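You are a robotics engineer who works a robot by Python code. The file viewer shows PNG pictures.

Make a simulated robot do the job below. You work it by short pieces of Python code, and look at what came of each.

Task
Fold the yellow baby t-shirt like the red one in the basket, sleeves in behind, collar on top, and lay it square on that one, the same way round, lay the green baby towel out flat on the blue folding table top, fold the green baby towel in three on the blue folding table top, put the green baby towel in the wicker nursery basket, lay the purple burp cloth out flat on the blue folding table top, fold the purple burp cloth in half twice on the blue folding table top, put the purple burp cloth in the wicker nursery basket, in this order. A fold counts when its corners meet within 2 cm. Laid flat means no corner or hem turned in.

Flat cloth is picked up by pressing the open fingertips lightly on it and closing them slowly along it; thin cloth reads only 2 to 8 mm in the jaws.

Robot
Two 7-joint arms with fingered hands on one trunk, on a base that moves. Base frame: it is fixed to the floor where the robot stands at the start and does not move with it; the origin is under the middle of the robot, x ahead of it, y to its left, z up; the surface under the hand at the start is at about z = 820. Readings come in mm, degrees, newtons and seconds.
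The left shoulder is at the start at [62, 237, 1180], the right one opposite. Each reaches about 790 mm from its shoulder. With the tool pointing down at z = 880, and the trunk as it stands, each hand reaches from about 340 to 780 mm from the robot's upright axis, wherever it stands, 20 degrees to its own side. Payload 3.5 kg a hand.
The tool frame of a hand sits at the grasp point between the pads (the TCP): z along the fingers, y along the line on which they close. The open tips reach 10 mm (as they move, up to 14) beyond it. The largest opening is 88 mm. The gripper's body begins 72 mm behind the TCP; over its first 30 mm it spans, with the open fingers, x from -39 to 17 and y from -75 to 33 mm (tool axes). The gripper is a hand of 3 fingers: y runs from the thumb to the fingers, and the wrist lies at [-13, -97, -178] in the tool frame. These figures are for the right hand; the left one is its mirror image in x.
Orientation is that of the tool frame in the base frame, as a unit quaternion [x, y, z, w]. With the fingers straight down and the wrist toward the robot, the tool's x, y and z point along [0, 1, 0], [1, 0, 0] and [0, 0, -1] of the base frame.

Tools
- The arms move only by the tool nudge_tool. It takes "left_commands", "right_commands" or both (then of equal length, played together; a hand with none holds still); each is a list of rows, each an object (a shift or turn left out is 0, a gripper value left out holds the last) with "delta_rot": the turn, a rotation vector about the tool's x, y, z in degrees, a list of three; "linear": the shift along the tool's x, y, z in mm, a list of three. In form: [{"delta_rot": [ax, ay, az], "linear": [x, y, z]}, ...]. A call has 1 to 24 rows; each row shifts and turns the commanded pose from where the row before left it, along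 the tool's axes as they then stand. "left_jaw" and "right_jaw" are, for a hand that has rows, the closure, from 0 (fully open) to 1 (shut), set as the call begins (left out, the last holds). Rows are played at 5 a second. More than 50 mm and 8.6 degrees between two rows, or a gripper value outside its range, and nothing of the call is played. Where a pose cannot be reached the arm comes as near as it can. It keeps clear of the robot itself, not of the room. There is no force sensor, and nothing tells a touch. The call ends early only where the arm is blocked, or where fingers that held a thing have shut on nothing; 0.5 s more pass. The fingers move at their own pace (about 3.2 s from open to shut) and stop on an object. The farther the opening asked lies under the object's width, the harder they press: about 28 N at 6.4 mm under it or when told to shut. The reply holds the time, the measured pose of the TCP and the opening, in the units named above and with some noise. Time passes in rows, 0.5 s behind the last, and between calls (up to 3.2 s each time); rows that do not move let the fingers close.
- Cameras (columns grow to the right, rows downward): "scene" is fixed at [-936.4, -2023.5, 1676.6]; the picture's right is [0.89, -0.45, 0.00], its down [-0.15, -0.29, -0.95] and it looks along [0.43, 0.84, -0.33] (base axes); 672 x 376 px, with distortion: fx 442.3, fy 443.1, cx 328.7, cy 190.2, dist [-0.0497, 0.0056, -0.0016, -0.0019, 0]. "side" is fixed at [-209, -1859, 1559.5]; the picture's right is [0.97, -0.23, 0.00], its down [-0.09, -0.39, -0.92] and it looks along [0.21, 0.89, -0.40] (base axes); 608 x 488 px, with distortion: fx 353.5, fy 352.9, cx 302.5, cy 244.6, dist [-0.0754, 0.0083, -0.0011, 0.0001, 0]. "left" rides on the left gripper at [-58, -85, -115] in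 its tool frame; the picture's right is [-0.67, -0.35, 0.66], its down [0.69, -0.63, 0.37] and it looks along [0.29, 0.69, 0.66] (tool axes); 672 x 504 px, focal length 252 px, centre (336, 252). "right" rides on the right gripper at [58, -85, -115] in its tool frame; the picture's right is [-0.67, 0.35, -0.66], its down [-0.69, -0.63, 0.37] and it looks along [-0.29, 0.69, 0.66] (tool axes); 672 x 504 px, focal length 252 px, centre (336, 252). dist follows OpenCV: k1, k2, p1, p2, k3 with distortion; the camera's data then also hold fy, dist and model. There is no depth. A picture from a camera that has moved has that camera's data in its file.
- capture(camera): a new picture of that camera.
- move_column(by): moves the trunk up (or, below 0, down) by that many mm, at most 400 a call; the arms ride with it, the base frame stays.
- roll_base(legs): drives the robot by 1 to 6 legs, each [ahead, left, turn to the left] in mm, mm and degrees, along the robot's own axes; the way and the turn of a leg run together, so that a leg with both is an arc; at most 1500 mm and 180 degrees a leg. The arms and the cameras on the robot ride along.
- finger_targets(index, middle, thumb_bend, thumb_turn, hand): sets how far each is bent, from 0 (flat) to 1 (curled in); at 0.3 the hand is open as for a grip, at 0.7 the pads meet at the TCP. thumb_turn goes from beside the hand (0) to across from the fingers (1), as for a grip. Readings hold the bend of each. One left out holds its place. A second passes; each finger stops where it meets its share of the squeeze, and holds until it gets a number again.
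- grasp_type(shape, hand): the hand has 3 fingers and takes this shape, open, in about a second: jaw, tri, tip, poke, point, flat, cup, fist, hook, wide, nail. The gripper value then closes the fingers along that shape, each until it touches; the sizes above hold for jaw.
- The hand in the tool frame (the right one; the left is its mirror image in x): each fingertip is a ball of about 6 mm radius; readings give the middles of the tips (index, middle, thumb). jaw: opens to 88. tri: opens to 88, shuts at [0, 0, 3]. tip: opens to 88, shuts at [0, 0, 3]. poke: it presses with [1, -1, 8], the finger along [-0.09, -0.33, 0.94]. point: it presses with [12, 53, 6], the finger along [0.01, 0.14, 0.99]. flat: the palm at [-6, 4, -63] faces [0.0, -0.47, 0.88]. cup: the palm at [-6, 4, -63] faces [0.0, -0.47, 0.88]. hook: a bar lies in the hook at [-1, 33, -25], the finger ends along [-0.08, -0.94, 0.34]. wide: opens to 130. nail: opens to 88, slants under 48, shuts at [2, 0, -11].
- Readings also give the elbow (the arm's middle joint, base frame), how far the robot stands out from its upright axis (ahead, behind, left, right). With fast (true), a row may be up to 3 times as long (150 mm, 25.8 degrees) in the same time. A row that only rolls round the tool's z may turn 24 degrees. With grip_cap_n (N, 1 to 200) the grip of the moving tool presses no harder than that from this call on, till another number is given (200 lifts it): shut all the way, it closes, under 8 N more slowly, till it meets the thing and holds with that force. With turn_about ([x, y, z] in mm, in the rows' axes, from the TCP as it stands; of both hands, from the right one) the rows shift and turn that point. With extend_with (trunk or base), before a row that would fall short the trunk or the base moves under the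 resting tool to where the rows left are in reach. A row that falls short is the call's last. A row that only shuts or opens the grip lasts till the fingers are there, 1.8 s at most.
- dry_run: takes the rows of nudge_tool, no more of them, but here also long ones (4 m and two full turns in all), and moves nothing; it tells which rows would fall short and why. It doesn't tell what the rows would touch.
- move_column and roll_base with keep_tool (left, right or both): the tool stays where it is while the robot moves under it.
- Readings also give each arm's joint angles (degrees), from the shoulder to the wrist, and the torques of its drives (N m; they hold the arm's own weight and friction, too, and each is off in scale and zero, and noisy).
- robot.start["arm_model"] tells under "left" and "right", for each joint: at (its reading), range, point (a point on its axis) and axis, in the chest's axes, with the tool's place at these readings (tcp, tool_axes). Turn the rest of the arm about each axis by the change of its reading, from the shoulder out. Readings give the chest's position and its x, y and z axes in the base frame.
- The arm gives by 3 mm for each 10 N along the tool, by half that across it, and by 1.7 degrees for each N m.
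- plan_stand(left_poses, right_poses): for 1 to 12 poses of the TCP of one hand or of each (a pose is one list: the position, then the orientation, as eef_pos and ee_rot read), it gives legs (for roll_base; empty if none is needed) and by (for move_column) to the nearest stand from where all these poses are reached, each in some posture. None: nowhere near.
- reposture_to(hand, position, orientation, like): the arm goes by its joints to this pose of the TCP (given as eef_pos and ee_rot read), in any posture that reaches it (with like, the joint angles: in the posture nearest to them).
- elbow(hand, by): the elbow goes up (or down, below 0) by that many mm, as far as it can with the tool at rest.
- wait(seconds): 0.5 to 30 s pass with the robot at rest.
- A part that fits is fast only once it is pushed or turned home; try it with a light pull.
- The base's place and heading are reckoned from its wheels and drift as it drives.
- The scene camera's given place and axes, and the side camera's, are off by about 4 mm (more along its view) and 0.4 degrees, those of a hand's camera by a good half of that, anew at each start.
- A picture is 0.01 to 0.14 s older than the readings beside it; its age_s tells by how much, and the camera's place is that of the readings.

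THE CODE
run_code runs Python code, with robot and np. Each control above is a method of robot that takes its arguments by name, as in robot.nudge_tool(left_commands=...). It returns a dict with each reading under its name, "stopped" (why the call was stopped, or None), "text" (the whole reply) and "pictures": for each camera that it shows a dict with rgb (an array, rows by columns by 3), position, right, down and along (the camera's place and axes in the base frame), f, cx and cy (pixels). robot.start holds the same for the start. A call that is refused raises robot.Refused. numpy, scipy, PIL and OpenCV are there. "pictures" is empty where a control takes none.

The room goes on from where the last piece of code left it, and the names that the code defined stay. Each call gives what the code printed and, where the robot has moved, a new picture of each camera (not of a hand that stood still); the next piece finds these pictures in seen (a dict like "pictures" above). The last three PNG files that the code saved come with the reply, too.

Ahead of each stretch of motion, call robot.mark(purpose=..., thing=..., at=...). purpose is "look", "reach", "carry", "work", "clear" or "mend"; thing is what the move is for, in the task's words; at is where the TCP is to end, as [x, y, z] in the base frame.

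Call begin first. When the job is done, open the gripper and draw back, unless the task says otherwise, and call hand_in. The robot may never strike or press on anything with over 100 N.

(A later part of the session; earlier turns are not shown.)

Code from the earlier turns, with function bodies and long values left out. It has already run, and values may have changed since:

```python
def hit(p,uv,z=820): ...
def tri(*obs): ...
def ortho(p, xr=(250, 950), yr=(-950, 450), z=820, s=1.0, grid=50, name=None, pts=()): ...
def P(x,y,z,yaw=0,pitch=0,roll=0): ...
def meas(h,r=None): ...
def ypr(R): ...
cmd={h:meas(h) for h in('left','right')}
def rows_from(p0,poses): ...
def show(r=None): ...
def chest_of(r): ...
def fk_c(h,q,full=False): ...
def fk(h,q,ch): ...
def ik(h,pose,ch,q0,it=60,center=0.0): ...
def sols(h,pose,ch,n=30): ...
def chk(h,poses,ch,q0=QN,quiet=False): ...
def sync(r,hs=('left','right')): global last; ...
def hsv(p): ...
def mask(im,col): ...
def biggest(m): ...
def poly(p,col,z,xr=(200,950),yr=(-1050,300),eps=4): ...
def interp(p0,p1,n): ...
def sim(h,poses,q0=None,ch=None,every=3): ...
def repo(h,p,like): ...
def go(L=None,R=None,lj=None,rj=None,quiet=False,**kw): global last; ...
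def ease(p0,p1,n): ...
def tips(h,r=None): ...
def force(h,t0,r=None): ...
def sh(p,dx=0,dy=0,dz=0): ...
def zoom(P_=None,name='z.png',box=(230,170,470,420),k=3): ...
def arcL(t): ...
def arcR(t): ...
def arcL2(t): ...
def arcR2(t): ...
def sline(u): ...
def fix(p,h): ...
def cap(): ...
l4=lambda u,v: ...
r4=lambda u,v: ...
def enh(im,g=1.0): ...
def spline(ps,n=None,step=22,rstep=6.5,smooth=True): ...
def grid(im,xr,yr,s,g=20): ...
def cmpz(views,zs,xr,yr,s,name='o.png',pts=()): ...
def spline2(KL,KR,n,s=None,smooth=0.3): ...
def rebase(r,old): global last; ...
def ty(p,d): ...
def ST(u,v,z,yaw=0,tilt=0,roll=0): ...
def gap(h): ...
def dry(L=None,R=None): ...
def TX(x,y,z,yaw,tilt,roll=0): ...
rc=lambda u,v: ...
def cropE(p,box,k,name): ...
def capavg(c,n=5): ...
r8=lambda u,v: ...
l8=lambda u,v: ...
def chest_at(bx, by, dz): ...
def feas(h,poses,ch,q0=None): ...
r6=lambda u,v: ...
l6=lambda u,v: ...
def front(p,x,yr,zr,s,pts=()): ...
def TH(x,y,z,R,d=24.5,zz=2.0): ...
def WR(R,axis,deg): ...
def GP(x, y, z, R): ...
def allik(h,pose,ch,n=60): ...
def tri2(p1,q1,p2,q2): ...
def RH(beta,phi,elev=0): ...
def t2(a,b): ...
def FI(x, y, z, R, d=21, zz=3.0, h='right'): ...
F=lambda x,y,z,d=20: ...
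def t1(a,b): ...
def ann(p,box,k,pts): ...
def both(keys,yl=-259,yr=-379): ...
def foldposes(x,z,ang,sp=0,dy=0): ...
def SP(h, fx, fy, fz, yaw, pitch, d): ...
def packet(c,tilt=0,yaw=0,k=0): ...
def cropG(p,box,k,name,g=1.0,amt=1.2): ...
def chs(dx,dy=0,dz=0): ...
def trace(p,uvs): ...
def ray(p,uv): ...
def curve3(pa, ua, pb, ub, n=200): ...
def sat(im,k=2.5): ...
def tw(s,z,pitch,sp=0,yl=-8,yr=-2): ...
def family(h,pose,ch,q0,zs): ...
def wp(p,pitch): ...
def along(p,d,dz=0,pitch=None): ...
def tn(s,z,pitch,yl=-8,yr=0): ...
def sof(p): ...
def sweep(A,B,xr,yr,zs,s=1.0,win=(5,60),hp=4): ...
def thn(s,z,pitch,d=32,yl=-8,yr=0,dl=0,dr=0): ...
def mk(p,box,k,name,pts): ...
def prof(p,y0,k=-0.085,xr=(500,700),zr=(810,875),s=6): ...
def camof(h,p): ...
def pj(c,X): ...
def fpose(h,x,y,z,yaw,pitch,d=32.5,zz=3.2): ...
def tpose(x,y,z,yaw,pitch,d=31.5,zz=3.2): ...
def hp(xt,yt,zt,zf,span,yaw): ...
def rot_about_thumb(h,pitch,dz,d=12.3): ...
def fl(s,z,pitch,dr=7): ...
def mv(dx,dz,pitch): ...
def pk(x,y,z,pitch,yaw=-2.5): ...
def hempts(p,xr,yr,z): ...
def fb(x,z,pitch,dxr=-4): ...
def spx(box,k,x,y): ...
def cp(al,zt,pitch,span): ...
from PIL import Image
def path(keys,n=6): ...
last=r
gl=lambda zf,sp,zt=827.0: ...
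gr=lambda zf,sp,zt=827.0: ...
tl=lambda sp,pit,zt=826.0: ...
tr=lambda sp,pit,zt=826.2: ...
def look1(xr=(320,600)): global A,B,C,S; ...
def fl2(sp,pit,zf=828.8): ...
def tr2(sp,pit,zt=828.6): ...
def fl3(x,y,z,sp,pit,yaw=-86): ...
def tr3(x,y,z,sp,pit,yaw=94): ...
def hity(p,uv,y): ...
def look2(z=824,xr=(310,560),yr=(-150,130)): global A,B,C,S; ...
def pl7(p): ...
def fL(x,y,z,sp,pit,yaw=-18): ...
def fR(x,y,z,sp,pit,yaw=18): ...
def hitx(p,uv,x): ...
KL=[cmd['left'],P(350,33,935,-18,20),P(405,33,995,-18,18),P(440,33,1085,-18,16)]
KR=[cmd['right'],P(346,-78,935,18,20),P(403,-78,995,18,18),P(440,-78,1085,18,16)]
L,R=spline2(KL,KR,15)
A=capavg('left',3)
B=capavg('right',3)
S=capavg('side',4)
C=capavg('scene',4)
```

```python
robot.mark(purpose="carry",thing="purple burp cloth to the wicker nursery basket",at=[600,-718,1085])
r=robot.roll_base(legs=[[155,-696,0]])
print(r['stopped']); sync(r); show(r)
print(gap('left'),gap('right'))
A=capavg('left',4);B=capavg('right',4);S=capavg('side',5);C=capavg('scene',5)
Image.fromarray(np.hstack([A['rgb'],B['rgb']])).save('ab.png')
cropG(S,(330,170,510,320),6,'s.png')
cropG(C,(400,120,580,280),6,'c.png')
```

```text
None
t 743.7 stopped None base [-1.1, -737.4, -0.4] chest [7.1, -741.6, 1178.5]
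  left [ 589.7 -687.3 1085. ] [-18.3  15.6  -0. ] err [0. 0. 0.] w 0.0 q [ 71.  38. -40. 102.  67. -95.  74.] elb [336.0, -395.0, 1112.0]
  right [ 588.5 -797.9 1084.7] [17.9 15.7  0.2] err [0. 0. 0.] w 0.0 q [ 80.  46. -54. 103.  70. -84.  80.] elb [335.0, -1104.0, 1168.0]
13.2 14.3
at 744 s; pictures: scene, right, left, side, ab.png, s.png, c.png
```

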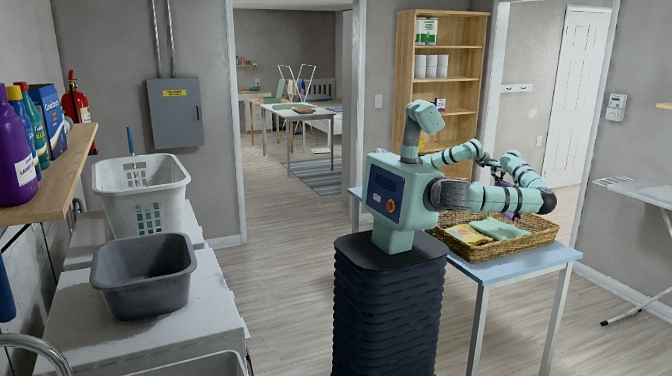

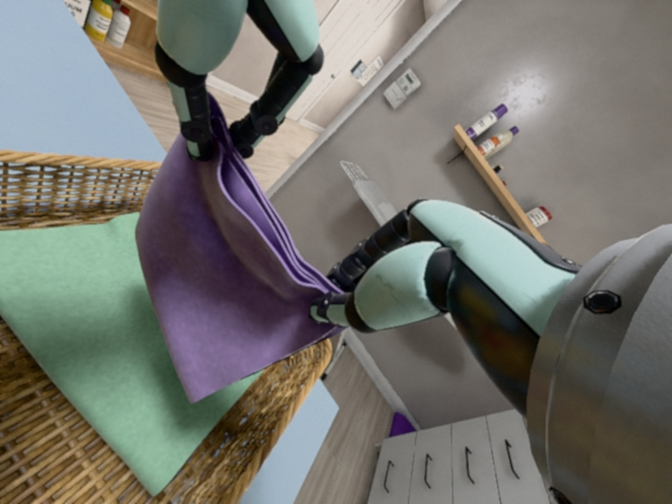

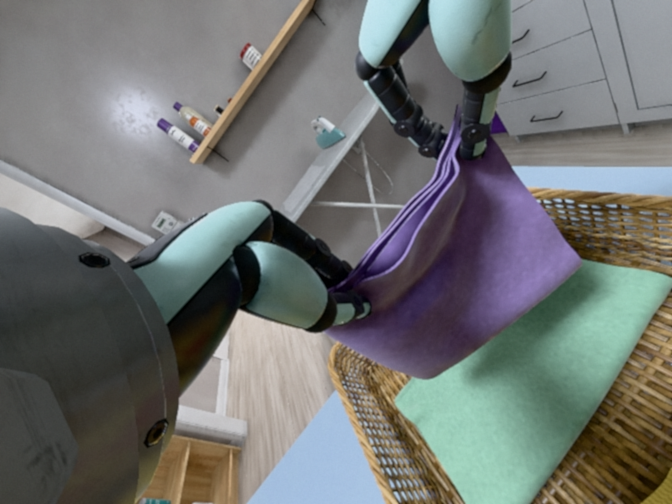

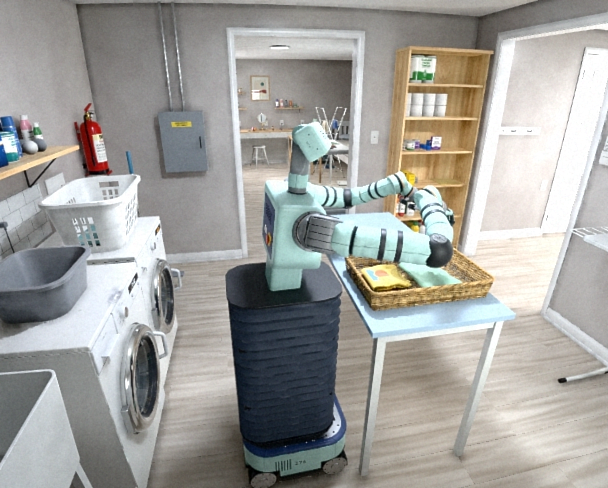

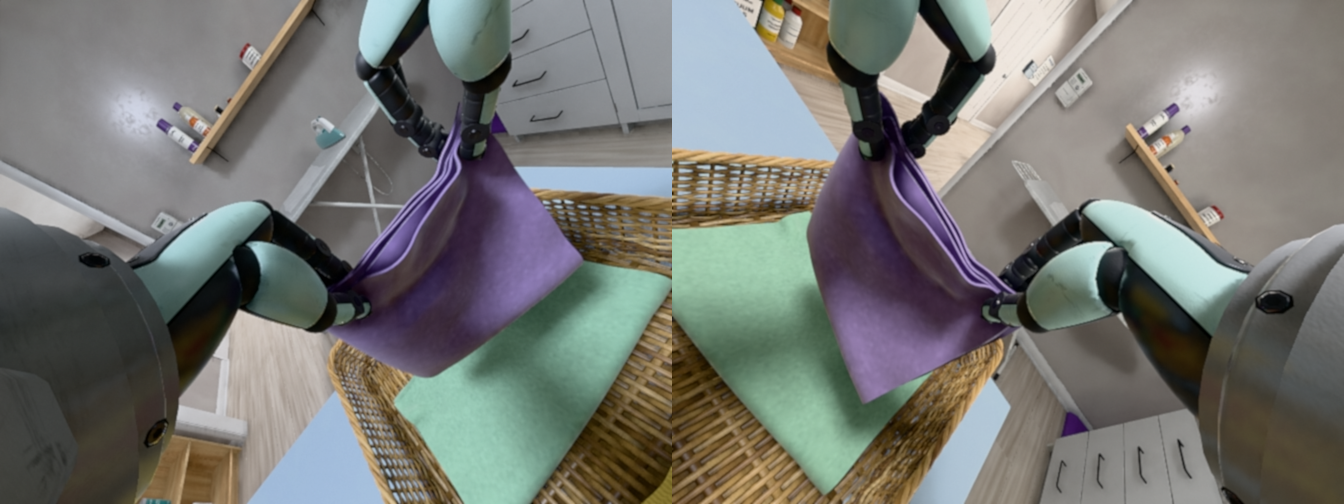

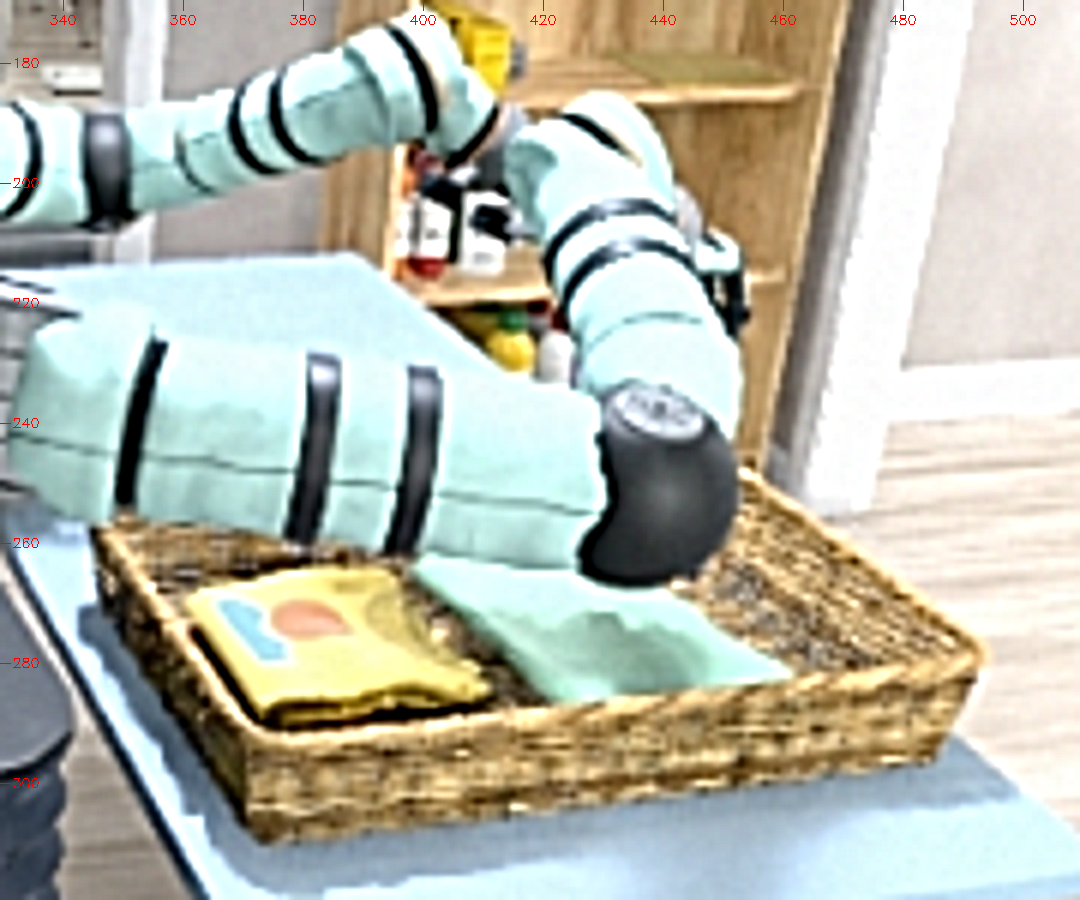

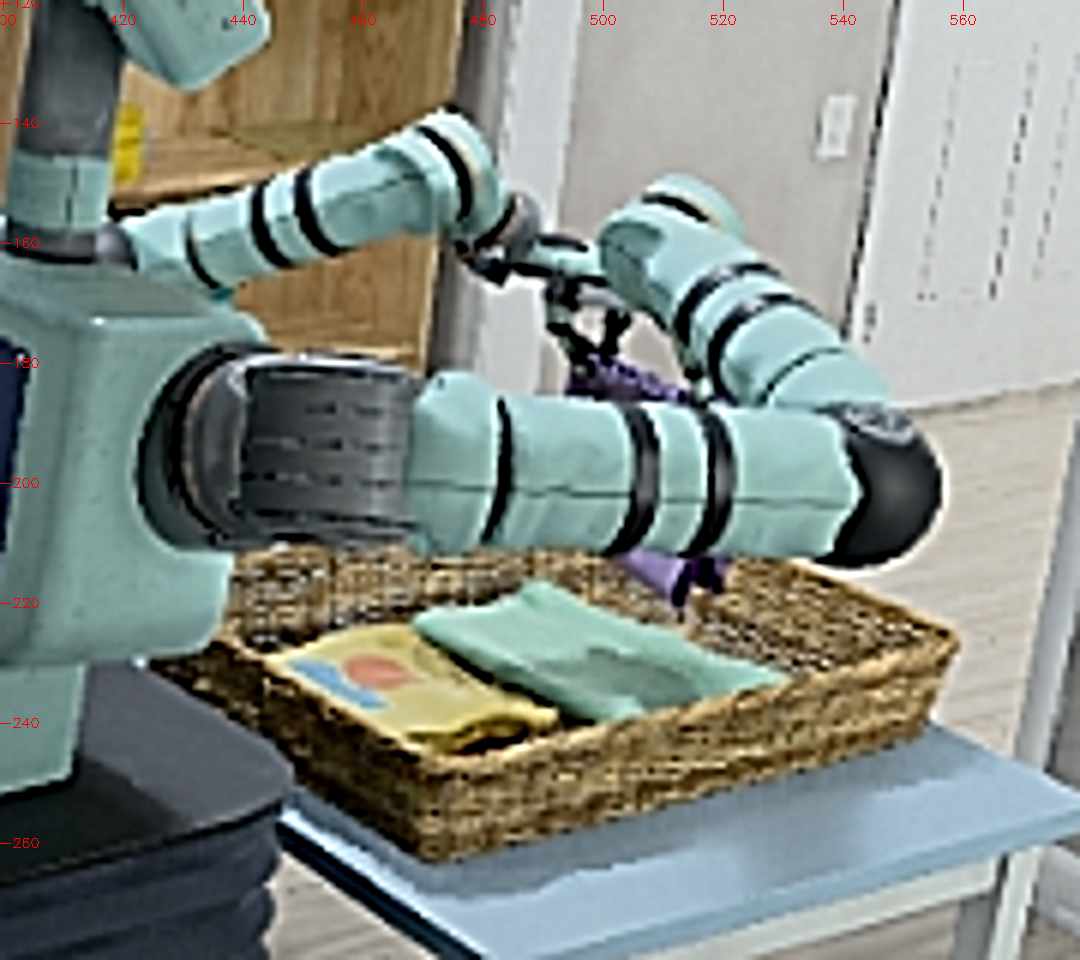

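```python
xr=(440,820);yr=(-920,-520)
ia=grid(ortho(A,xr,yr,852,2,0),xr,yr,2,20); ib=grid(ortho(B,xr,yr,852,2,0),xr,yr,2,20)
Image.fromarray(np.hstack([ia,ib])).save('o.png')
print('bottom R',tri((A,(582,260)),(B,(192,403))))
print('bottom L',tri((A,(428,377)),(B,(136,232))))
print('towel near right',tri((A,(671,279)),(B,(153,495))))
print('towel far-left',hit(A,(395,402),855),hit(B,(140,212),855))
print('right far',hit(B,(260,376),850))
```

```text
bottom R (array([ 561. , -804.2,  957.1]), [1.9, 1.9])
bottom L (array([ 600.8, -662.3,  960.3]), [1.7, 1.7])
towel near right (array([ 544.3, -851.9,  859. ]), [2.7, 2.7])
towel far-left [ 687.6 -584.7  855. ] [ 687.5 -578.6  855. ]
right far [ 689.9 -855.5  850. ]
at 744 s; pictures: o.png
```

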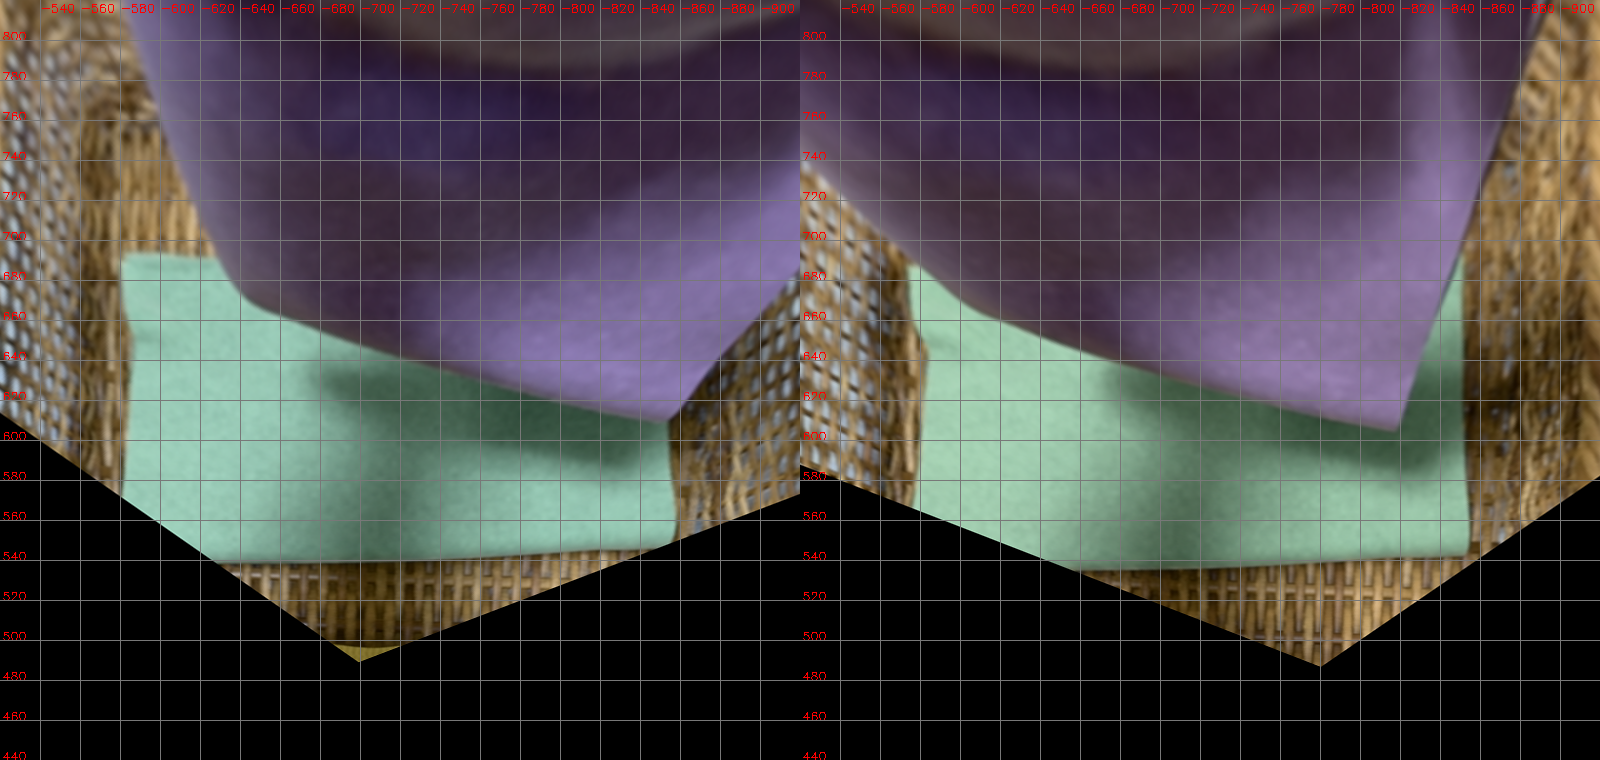

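```python
KL=[cmd['left'],P(660,-670,1052,-18,19),P(704,-662,1010,-18,22)]
KR=[cmd['right'],P(661,-781,1052,18,19),P(706,-773,1010,18,22)]
L,R=spline2(KL,KR,9)
sim('left',L);sim('right',R)
dry(L,R)
L2=L+path([L[-1],P(670,-662,990,-18,22),P(565,-662,882,-18,20)],4);R2=R+path([R[-1],P(670,-773,990,18,22),P(565,-773,882,18,20)],4)
dry(L2,R2)
sim('left',L2[9:]);sim('right',R2[9:])
```

```text
left [ 630.1 -676.8 1069.5] [-18.1  17.5  -0. ] q [ 70.  36. -40.  93.  61. -84.  64.] e 0 a 0 elb [ 338. -404. 1104.]
   left [ 673.2 -667.4 1042.1] [-18.   19.8  -0. ] q [ 69.  34. -41.  82.  55. -71.  55.] e 0 a 0 elb [ 339. -414. 1094.]
   left [ 704. -662. 1010.] [-18.  22.   0.] q [ 68.  31. -42.  73.  49. -60.  49.] e 0 a 0 elb [ 339. -425. 1085.]
   right [ 630.2 -787.7 1069.4] [17.9 17.5  0.1] q [ 79.  41. -55.  92.  63. -76.  72.] e 0 a 0 elb [  345. -1083.  1153.]
   right [ 674.6 -778.4 1042.1] [18.  19.8  0. ] q [ 79.  35. -56.  79.  56. -65.  65.] e 0 a 0 elb [  352. -1056.  1138.]
   right [ 706. -773. 1010.] [18. 22. -0.] q [ 78.  30. -58.  68.  50. -54.  60.] e 0 a 0 elb [  354. -1032.  1123.]
every row is in reach
left fingertips at the last pose, as now bent (base frame): [[708.0, -666.0, 1009.0], [711.0, -654.0, 1008.0], [697.0, -658.0, 1004.0]]
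right fingertips at the last pose, as now bent (base frame): [[713.0, -766.0, 1010.0], [715.0, -777.0, 1009.0], [701.0, -773.0, 1005.0]]
every row is in reach
left fingertips at the last pose, as now bent (base frame): [[569.0, -667.0, 880.0], [572.0, -654.0, 880.0], [558.0, -659.0, 876.0]]
right fingertips at the last pose, as now bent (base frame): [[572.0, -767.0, 881.0], [575.0, -777.0, 881.0], [560.0, -774.0, 877.0]]
   left [ 678.5 -662.   995. ] [-18.  22.   0.] q [ 63.  33. -41.  81.  46. -63.  54.] e 0 a 0 elb [ 327. -411. 1066.]
   left [ 617.5 -662.   936. ] [-18.  21.  -0.] q [ 52.  34. -43.  95.  38. -66.  62.] e 0 a 0 elb [ 290. -387. 1020.]
   left [ 565. -662.  882.] [-18.  20.   0.] q [ 42.  34. -45. 102.  29. -67.  66.] e 0 a 0 elb [ 252. -375.  984.]
   right [ 679. -773.  995.] [18. 22.  0.] q [ 74.  32. -57.  77.  46. -59.  66.] e 0 a 0 elb [  346. -1050.  1106.]
   right [ 617.5 -773.   936. ] [18. 21.  0.] q [ 64.  34. -58.  91.  37. -65.  76.] e 0 a 0 elb [  321. -1075.  1062.]
   right [ 565. -773.  882.] [18. 20.  0.] q [ 55.  34. -60.  99.  28. -68.  83.] e 0 a 0 elb [  294. -1088.  1023.]
at 744 s; pictures: scene, side
```

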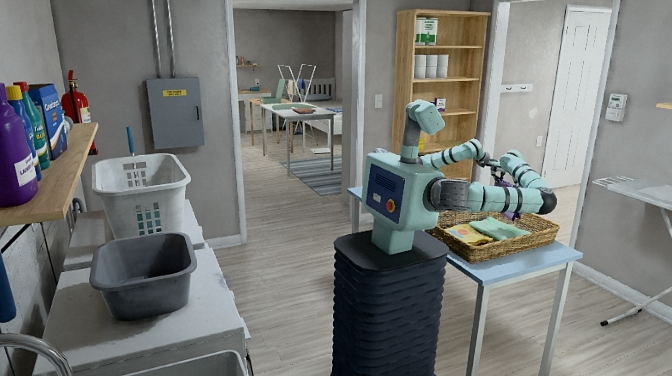

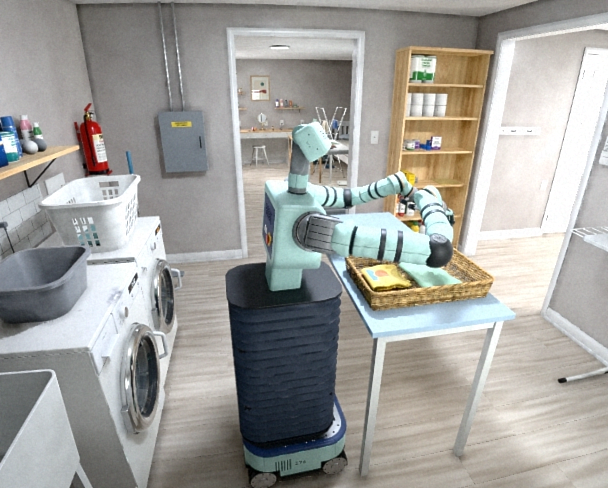

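```python
robot.mark(purpose="carry",thing="purple burp cloth onto the towel in the wicker nursery basket",at=[565,-717,882])
r=go(L,R)
print(gap('left'),gap('right'))
A=capavg('left',4);B=capavg('right',4);S=capavg('side',5);C=capavg('scene',5)
Image.fromarray(np.hstack([A['rgb'],B['rgb']])).save('ab.png')
cropG(S,(390,200,500,300),9,'s.png')
cropG(C,(460,170,570,260),9,'c.png')
```

```text
t 746.3 stopped None base [4.9, -737.9, -0.2] chest [6.8, -737.6, 1178.6]
  left [ 703.6 -659.8 1010.4] [-18.1  22.   -0.3] err [-0.4  2.2  0.4] w 0.0 q [ 68.  32. -41.  74.  50. -60.  49.] elb [336.0, -421.0, 1084.0]
  right [ 705.8 -770.6 1010.9] [18.4 22.  -0.3] err [-0.2  2.4  0.9] w 0.0 q [ 78.  30. -57.  69.  50. -55.  60.] elb [352.0, -1032.0, 1124.0]
13.2 14.3
at 747 s; pictures: scene, right, left, side, ab.png, s.png, c.png
```

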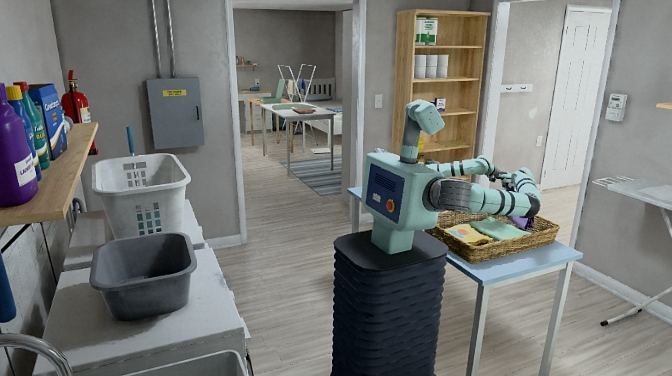

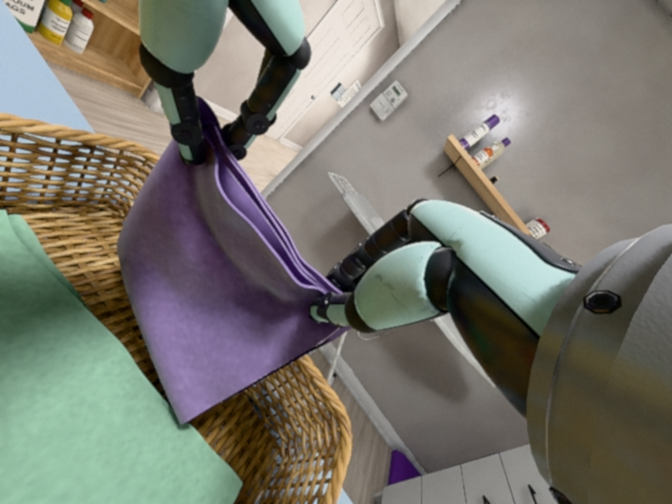

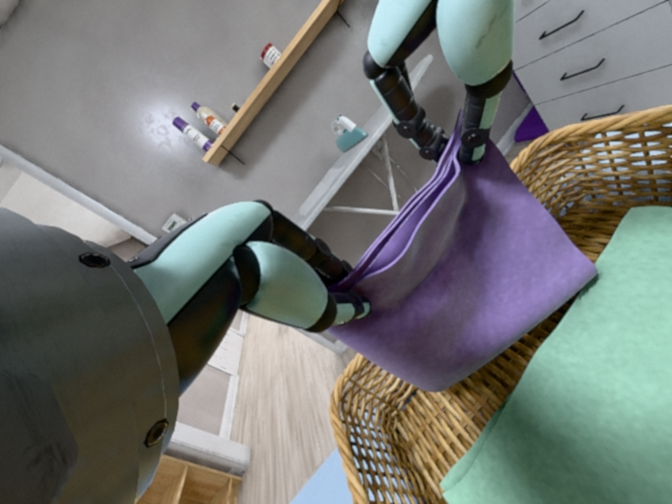

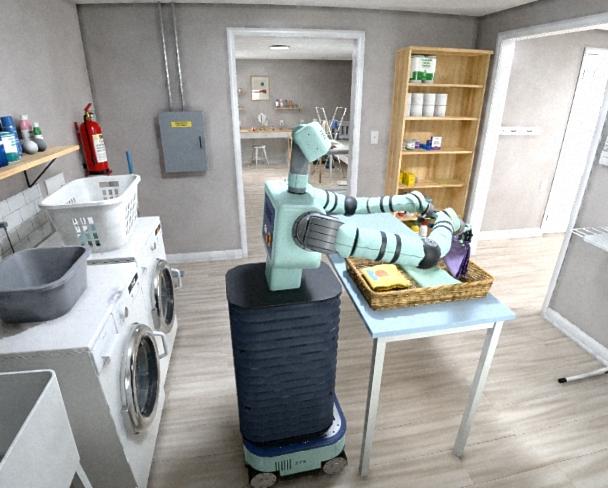

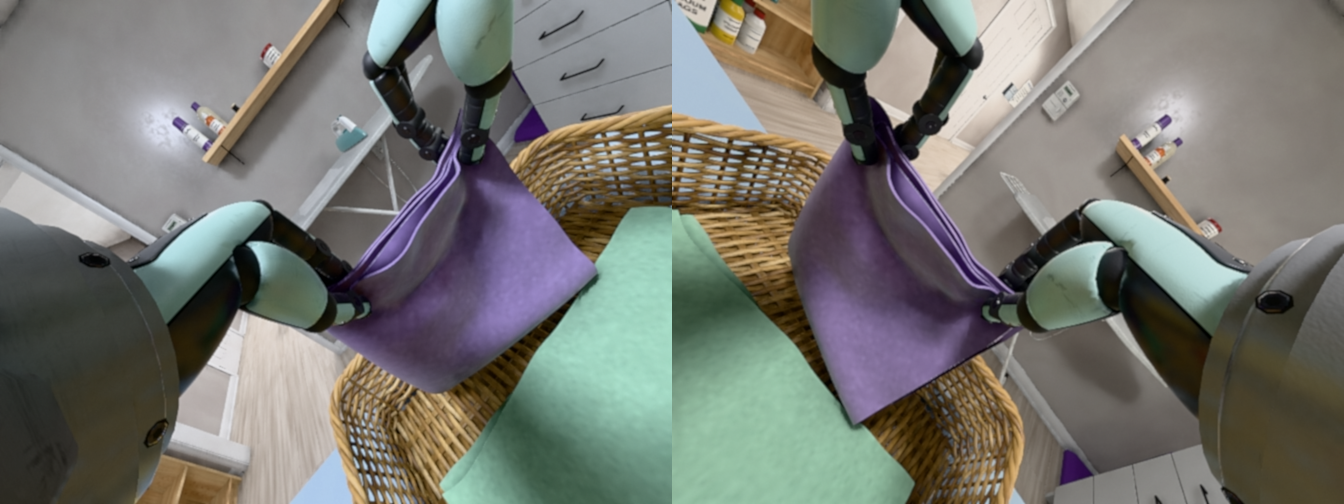

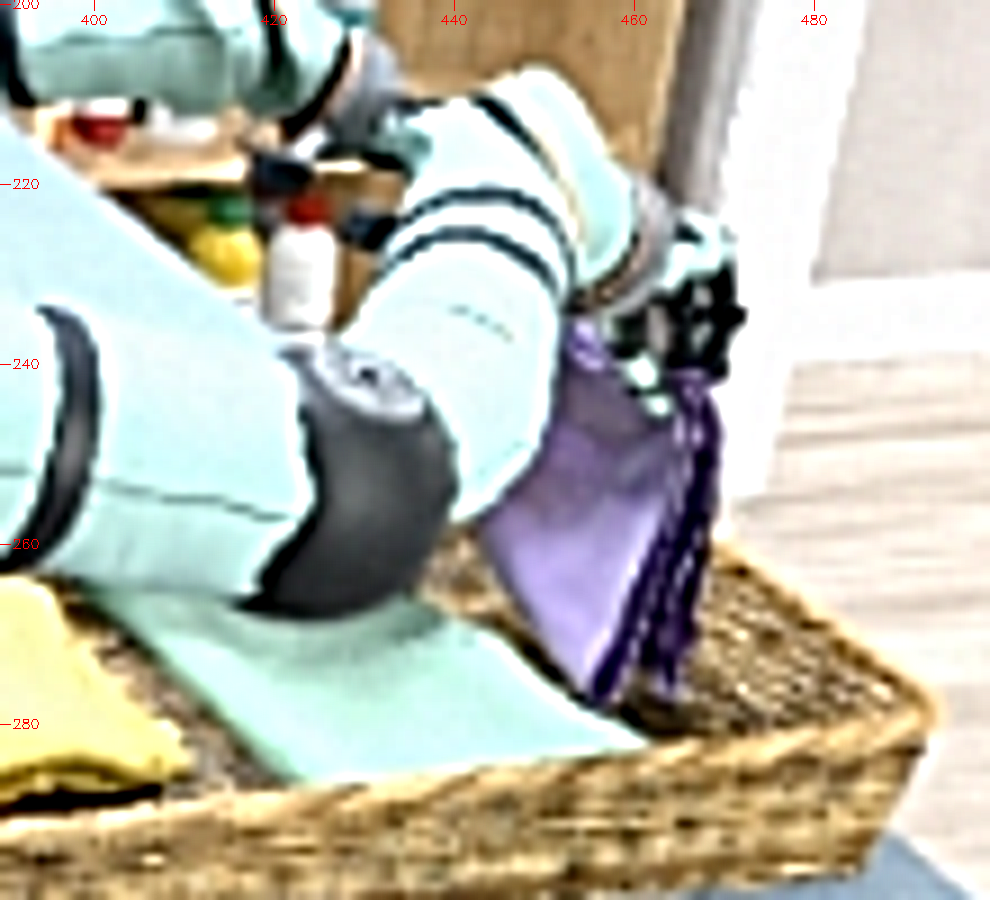

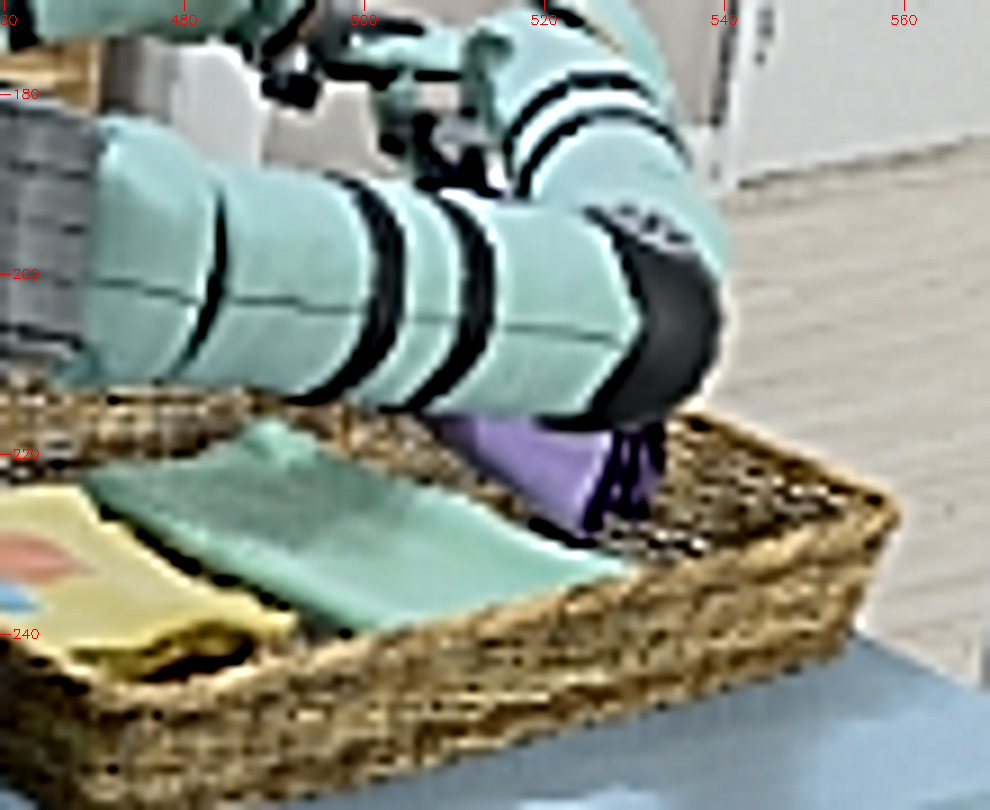

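```python
print('bottom R',tri((A,(598,273)),(B,(184,424))))
print('bottom L',tri((A,(440,391)),(B,(117,250))))
print('towel far right',tri((A,(631,208)),(B,(242,484))))
print('towel far left',tri((A,(441,483)),(B,(3,210))))
print(hity(S,(455.5,277.5),-785), hity(S,(464,277),-790), hity(S,(461.5,282),-855))
print(hity(C,(525,228.5),-785), hity(C,(530.5,227),-790), hity(C,(529.5,232.5),-855))
cropG(A,(420,180,672,504),3,'a.png')
cropG(B,(0,190,280,504),3,'b.png')
xr=(560,800);yr=(-900,-540)
ia=grid(ortho(A,xr,yr,852,2,0),xr,yr,2,20); ib=grid(ortho(B,xr,yr,852,2,0),xr,yr,2,20)
Image.fromarray(np.hstack([ia,ib])).save('o.png')
```

```text
bottom R (array([ 686.6, -784. ,  866.5]), [0.6, 0.6])
bottom L (array([ 721.1, -637.1,  873.3]), [1.6, 1.6])
towel far right (array([ 698.6, -850.7,  859. ]), [1.8, 1.8])
towel far left (array([ 673.5, -596.6,  881.3]), [3.4, 3.4])
[ 681.1 -785.   862.9] [ 716.5 -790.   863.3] [ 653.7 -855.   884.7]
[ 686.9 -785.   861.3] [ 715.9 -790.   864.9] [ 628.1 -855.   881.9]
at 747 s; pictures: a.png, b.png, o.png
```

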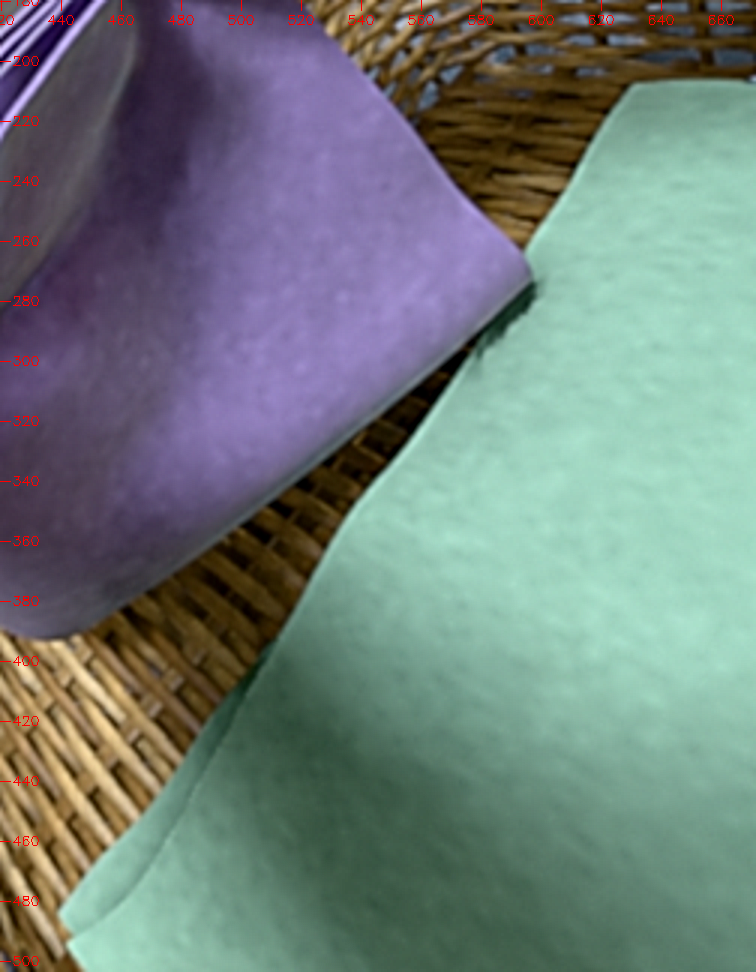

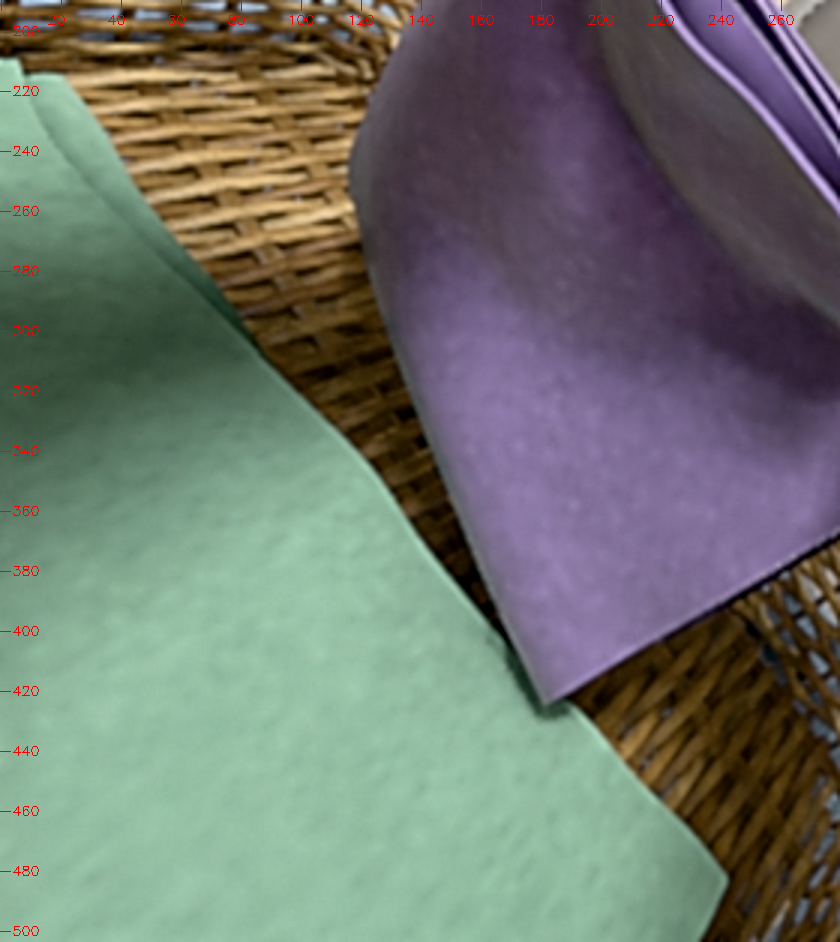

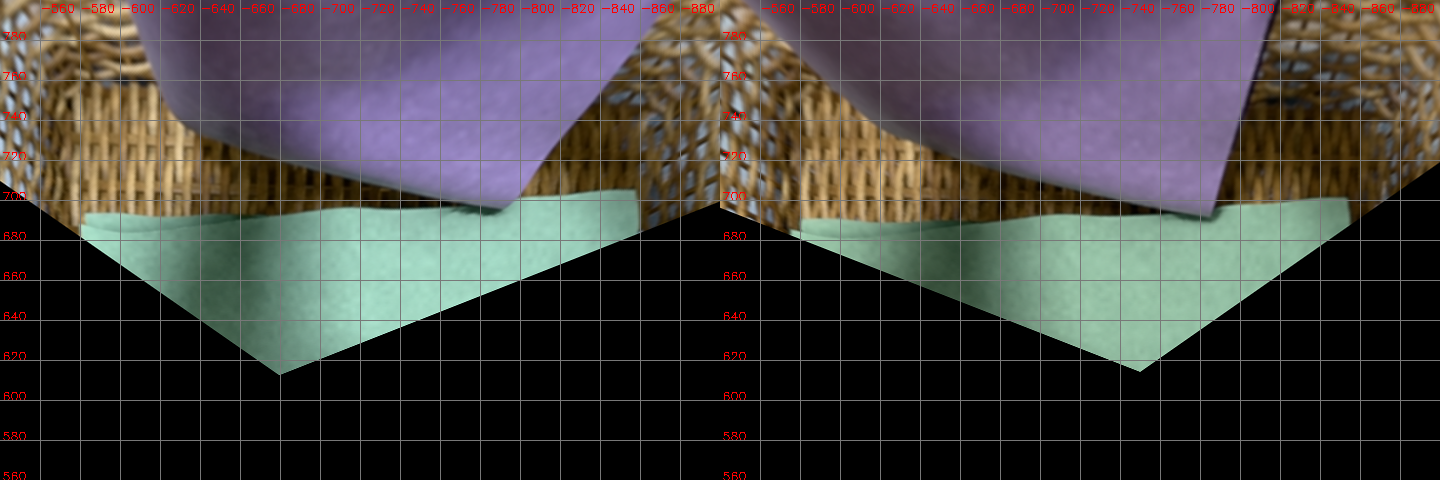

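```python
def pair(x,z,pit=22,dy=0): return P(x-1,-662+dy,z,-18,pit),P(x+1,-773+dy,z,18,pit)
ks=[pair(716,1006),pair(715,997),pair(698,994),pair(670,990)]
KL=[cmd['left']]+[k[0] for k in ks];KR=[cmd['right']]+[k[1] for k in ks]
L,R=spline2(KL,KR,9,s=[0,2,3.6,5.4,8],smooth=0.1)
for p in L: print(p[0].round(0))
r=go(L,R)
print(gap('left'),gap('right'))
A=capavg('left',4);B=capavg('right',4);S=capavg('side',5);C=capavg('scene',5)
Image.fromarray(np.hstack([A['rgb'],B['rgb']])).save('ab.png')
cropG(S,(390,200,500,300),9,'s.png')
cropG(C,(460,170,570,260),9,'c.png')
```

```text
[ 711. -662. 1009.]
[ 715. -662. 1007.]
[ 715. -662. 1003.]
[ 714. -662.  997.]
[ 708. -662.  995.]
[ 697. -662.  994.]
[ 688. -662.  993.]
[ 678. -662.  991.]
[ 669. -662.  990.]
t 748.9 stopped None base [4.9, -737.9, -0.2] chest [6.8, -737.4, 1178.9]
  left [ 668.8 -659.   989.7] [-18.1  22.   -0.3] err [-0.2  3.  -0.3] w 0.0 q [ 61.  33. -41.  85.  46. -64.  55.] elb [318.0, -403.0, 1059.0]
  right [ 670.5 -770.4  990.5] [18.3 22.1 -0.4] err [-0.5  2.6  0.5] w 0.0 q [ 73.  33. -58.  80.  45. -60.  68.] elb [341.0, -1054.0, 1105.0]
13.2 14.3
at 749 s; pictures: scene, right, left, side, ab.png, s.png, c.png
```

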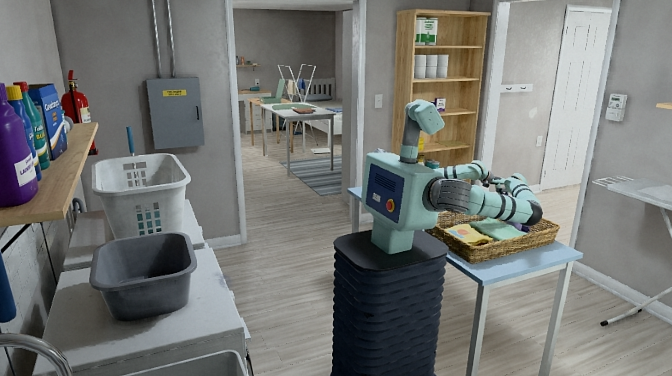

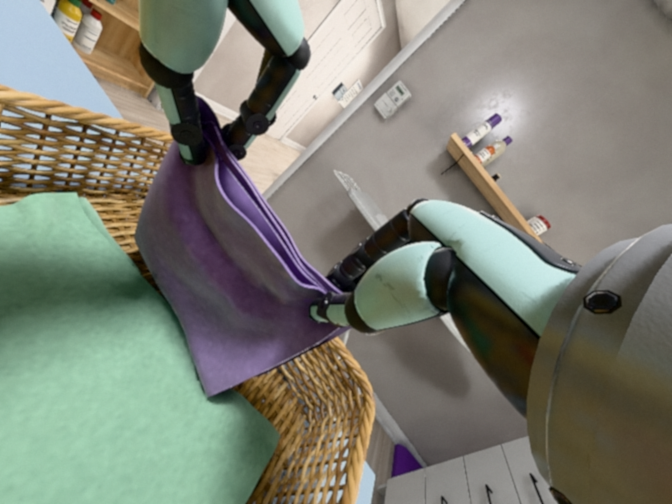

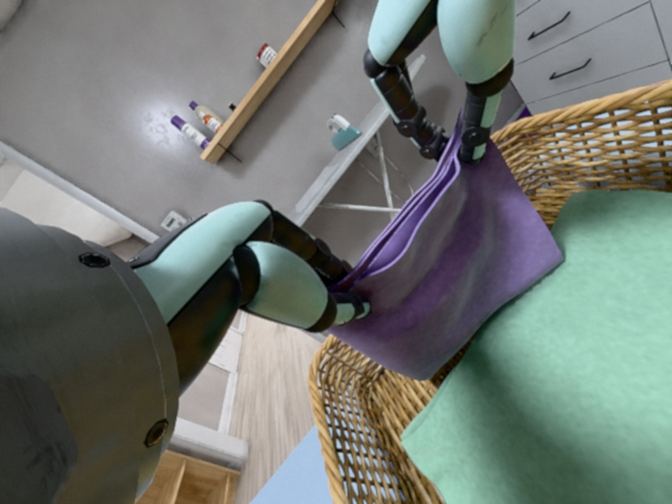

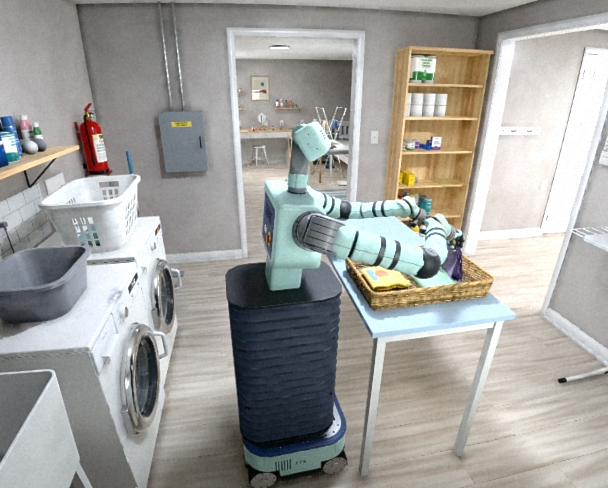

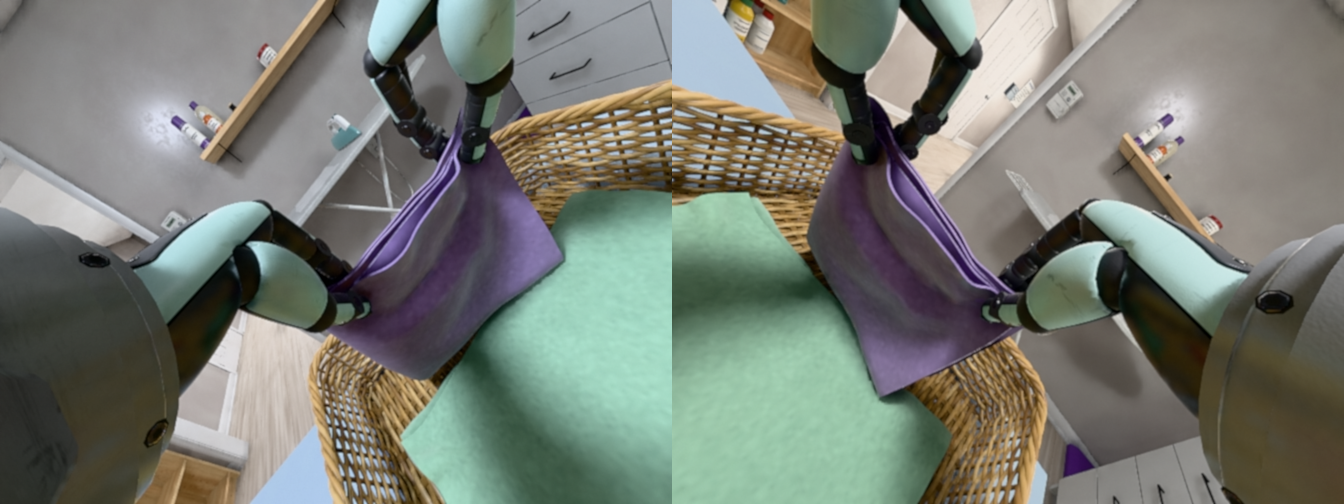

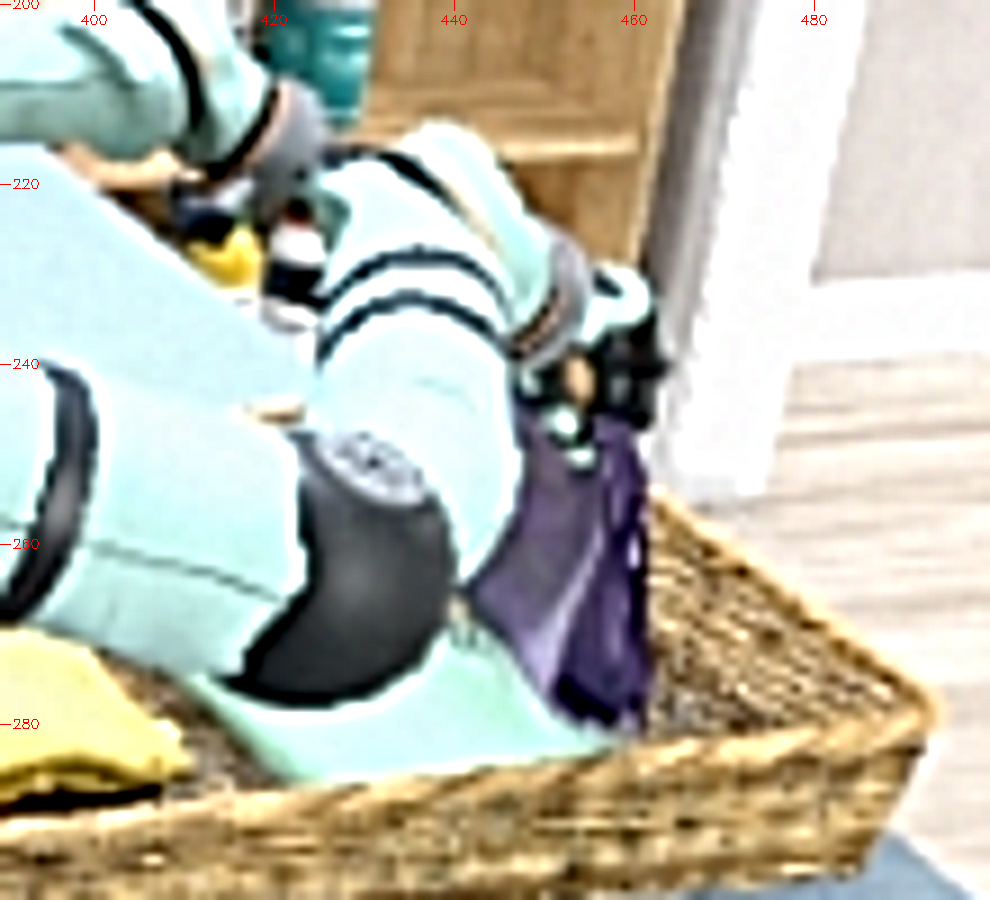

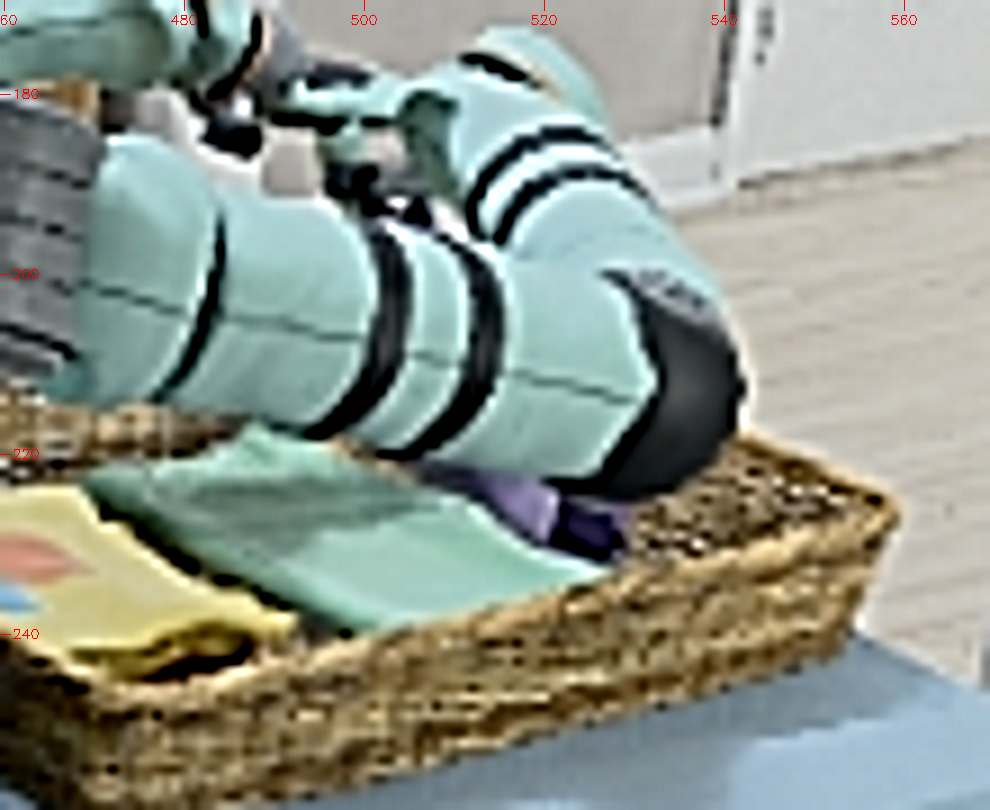

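```python
print('bottom R',tri((A,(564,259)),(B,(208,396))))
print('bottom L',tri((A,(427,380)),(B,(136,235))))
print('towel far right',tri((A,(571,193)),(B,(279,433))))
print('towel far left',tri((A,(402,439)),(B,(77,193))))
cropG(A,(380,130,640,460),3,'a.png',g=0.8)
cropG(B,(60,170,360,460),3,'b.png',g=0.8)
xr=(560,800);yr=(-900,-540)
ia=grid(ortho(A,xr,yr,855,2,0),xr,yr,2,20); ib=grid(ortho(B,xr,yr,855,2,0),xr,yr,2,20)
Image.fromarray(np.hstack([ia,ib])).save('o.png')
```

```text
bottom R (array([ 664.8, -779. ,  864.5]), [0.9, 0.9])
bottom L (array([ 689.1, -637.9,  873.1]), [0.7, 0.7])
towel far right (array([ 696. , -846.3,  861.2]), [1.6, 1.6])
towel far left (array([ 674. , -591.4,  871.5]), [1.1, 1.1])
at 749 s; pictures: a.png, b.png, o.png
```

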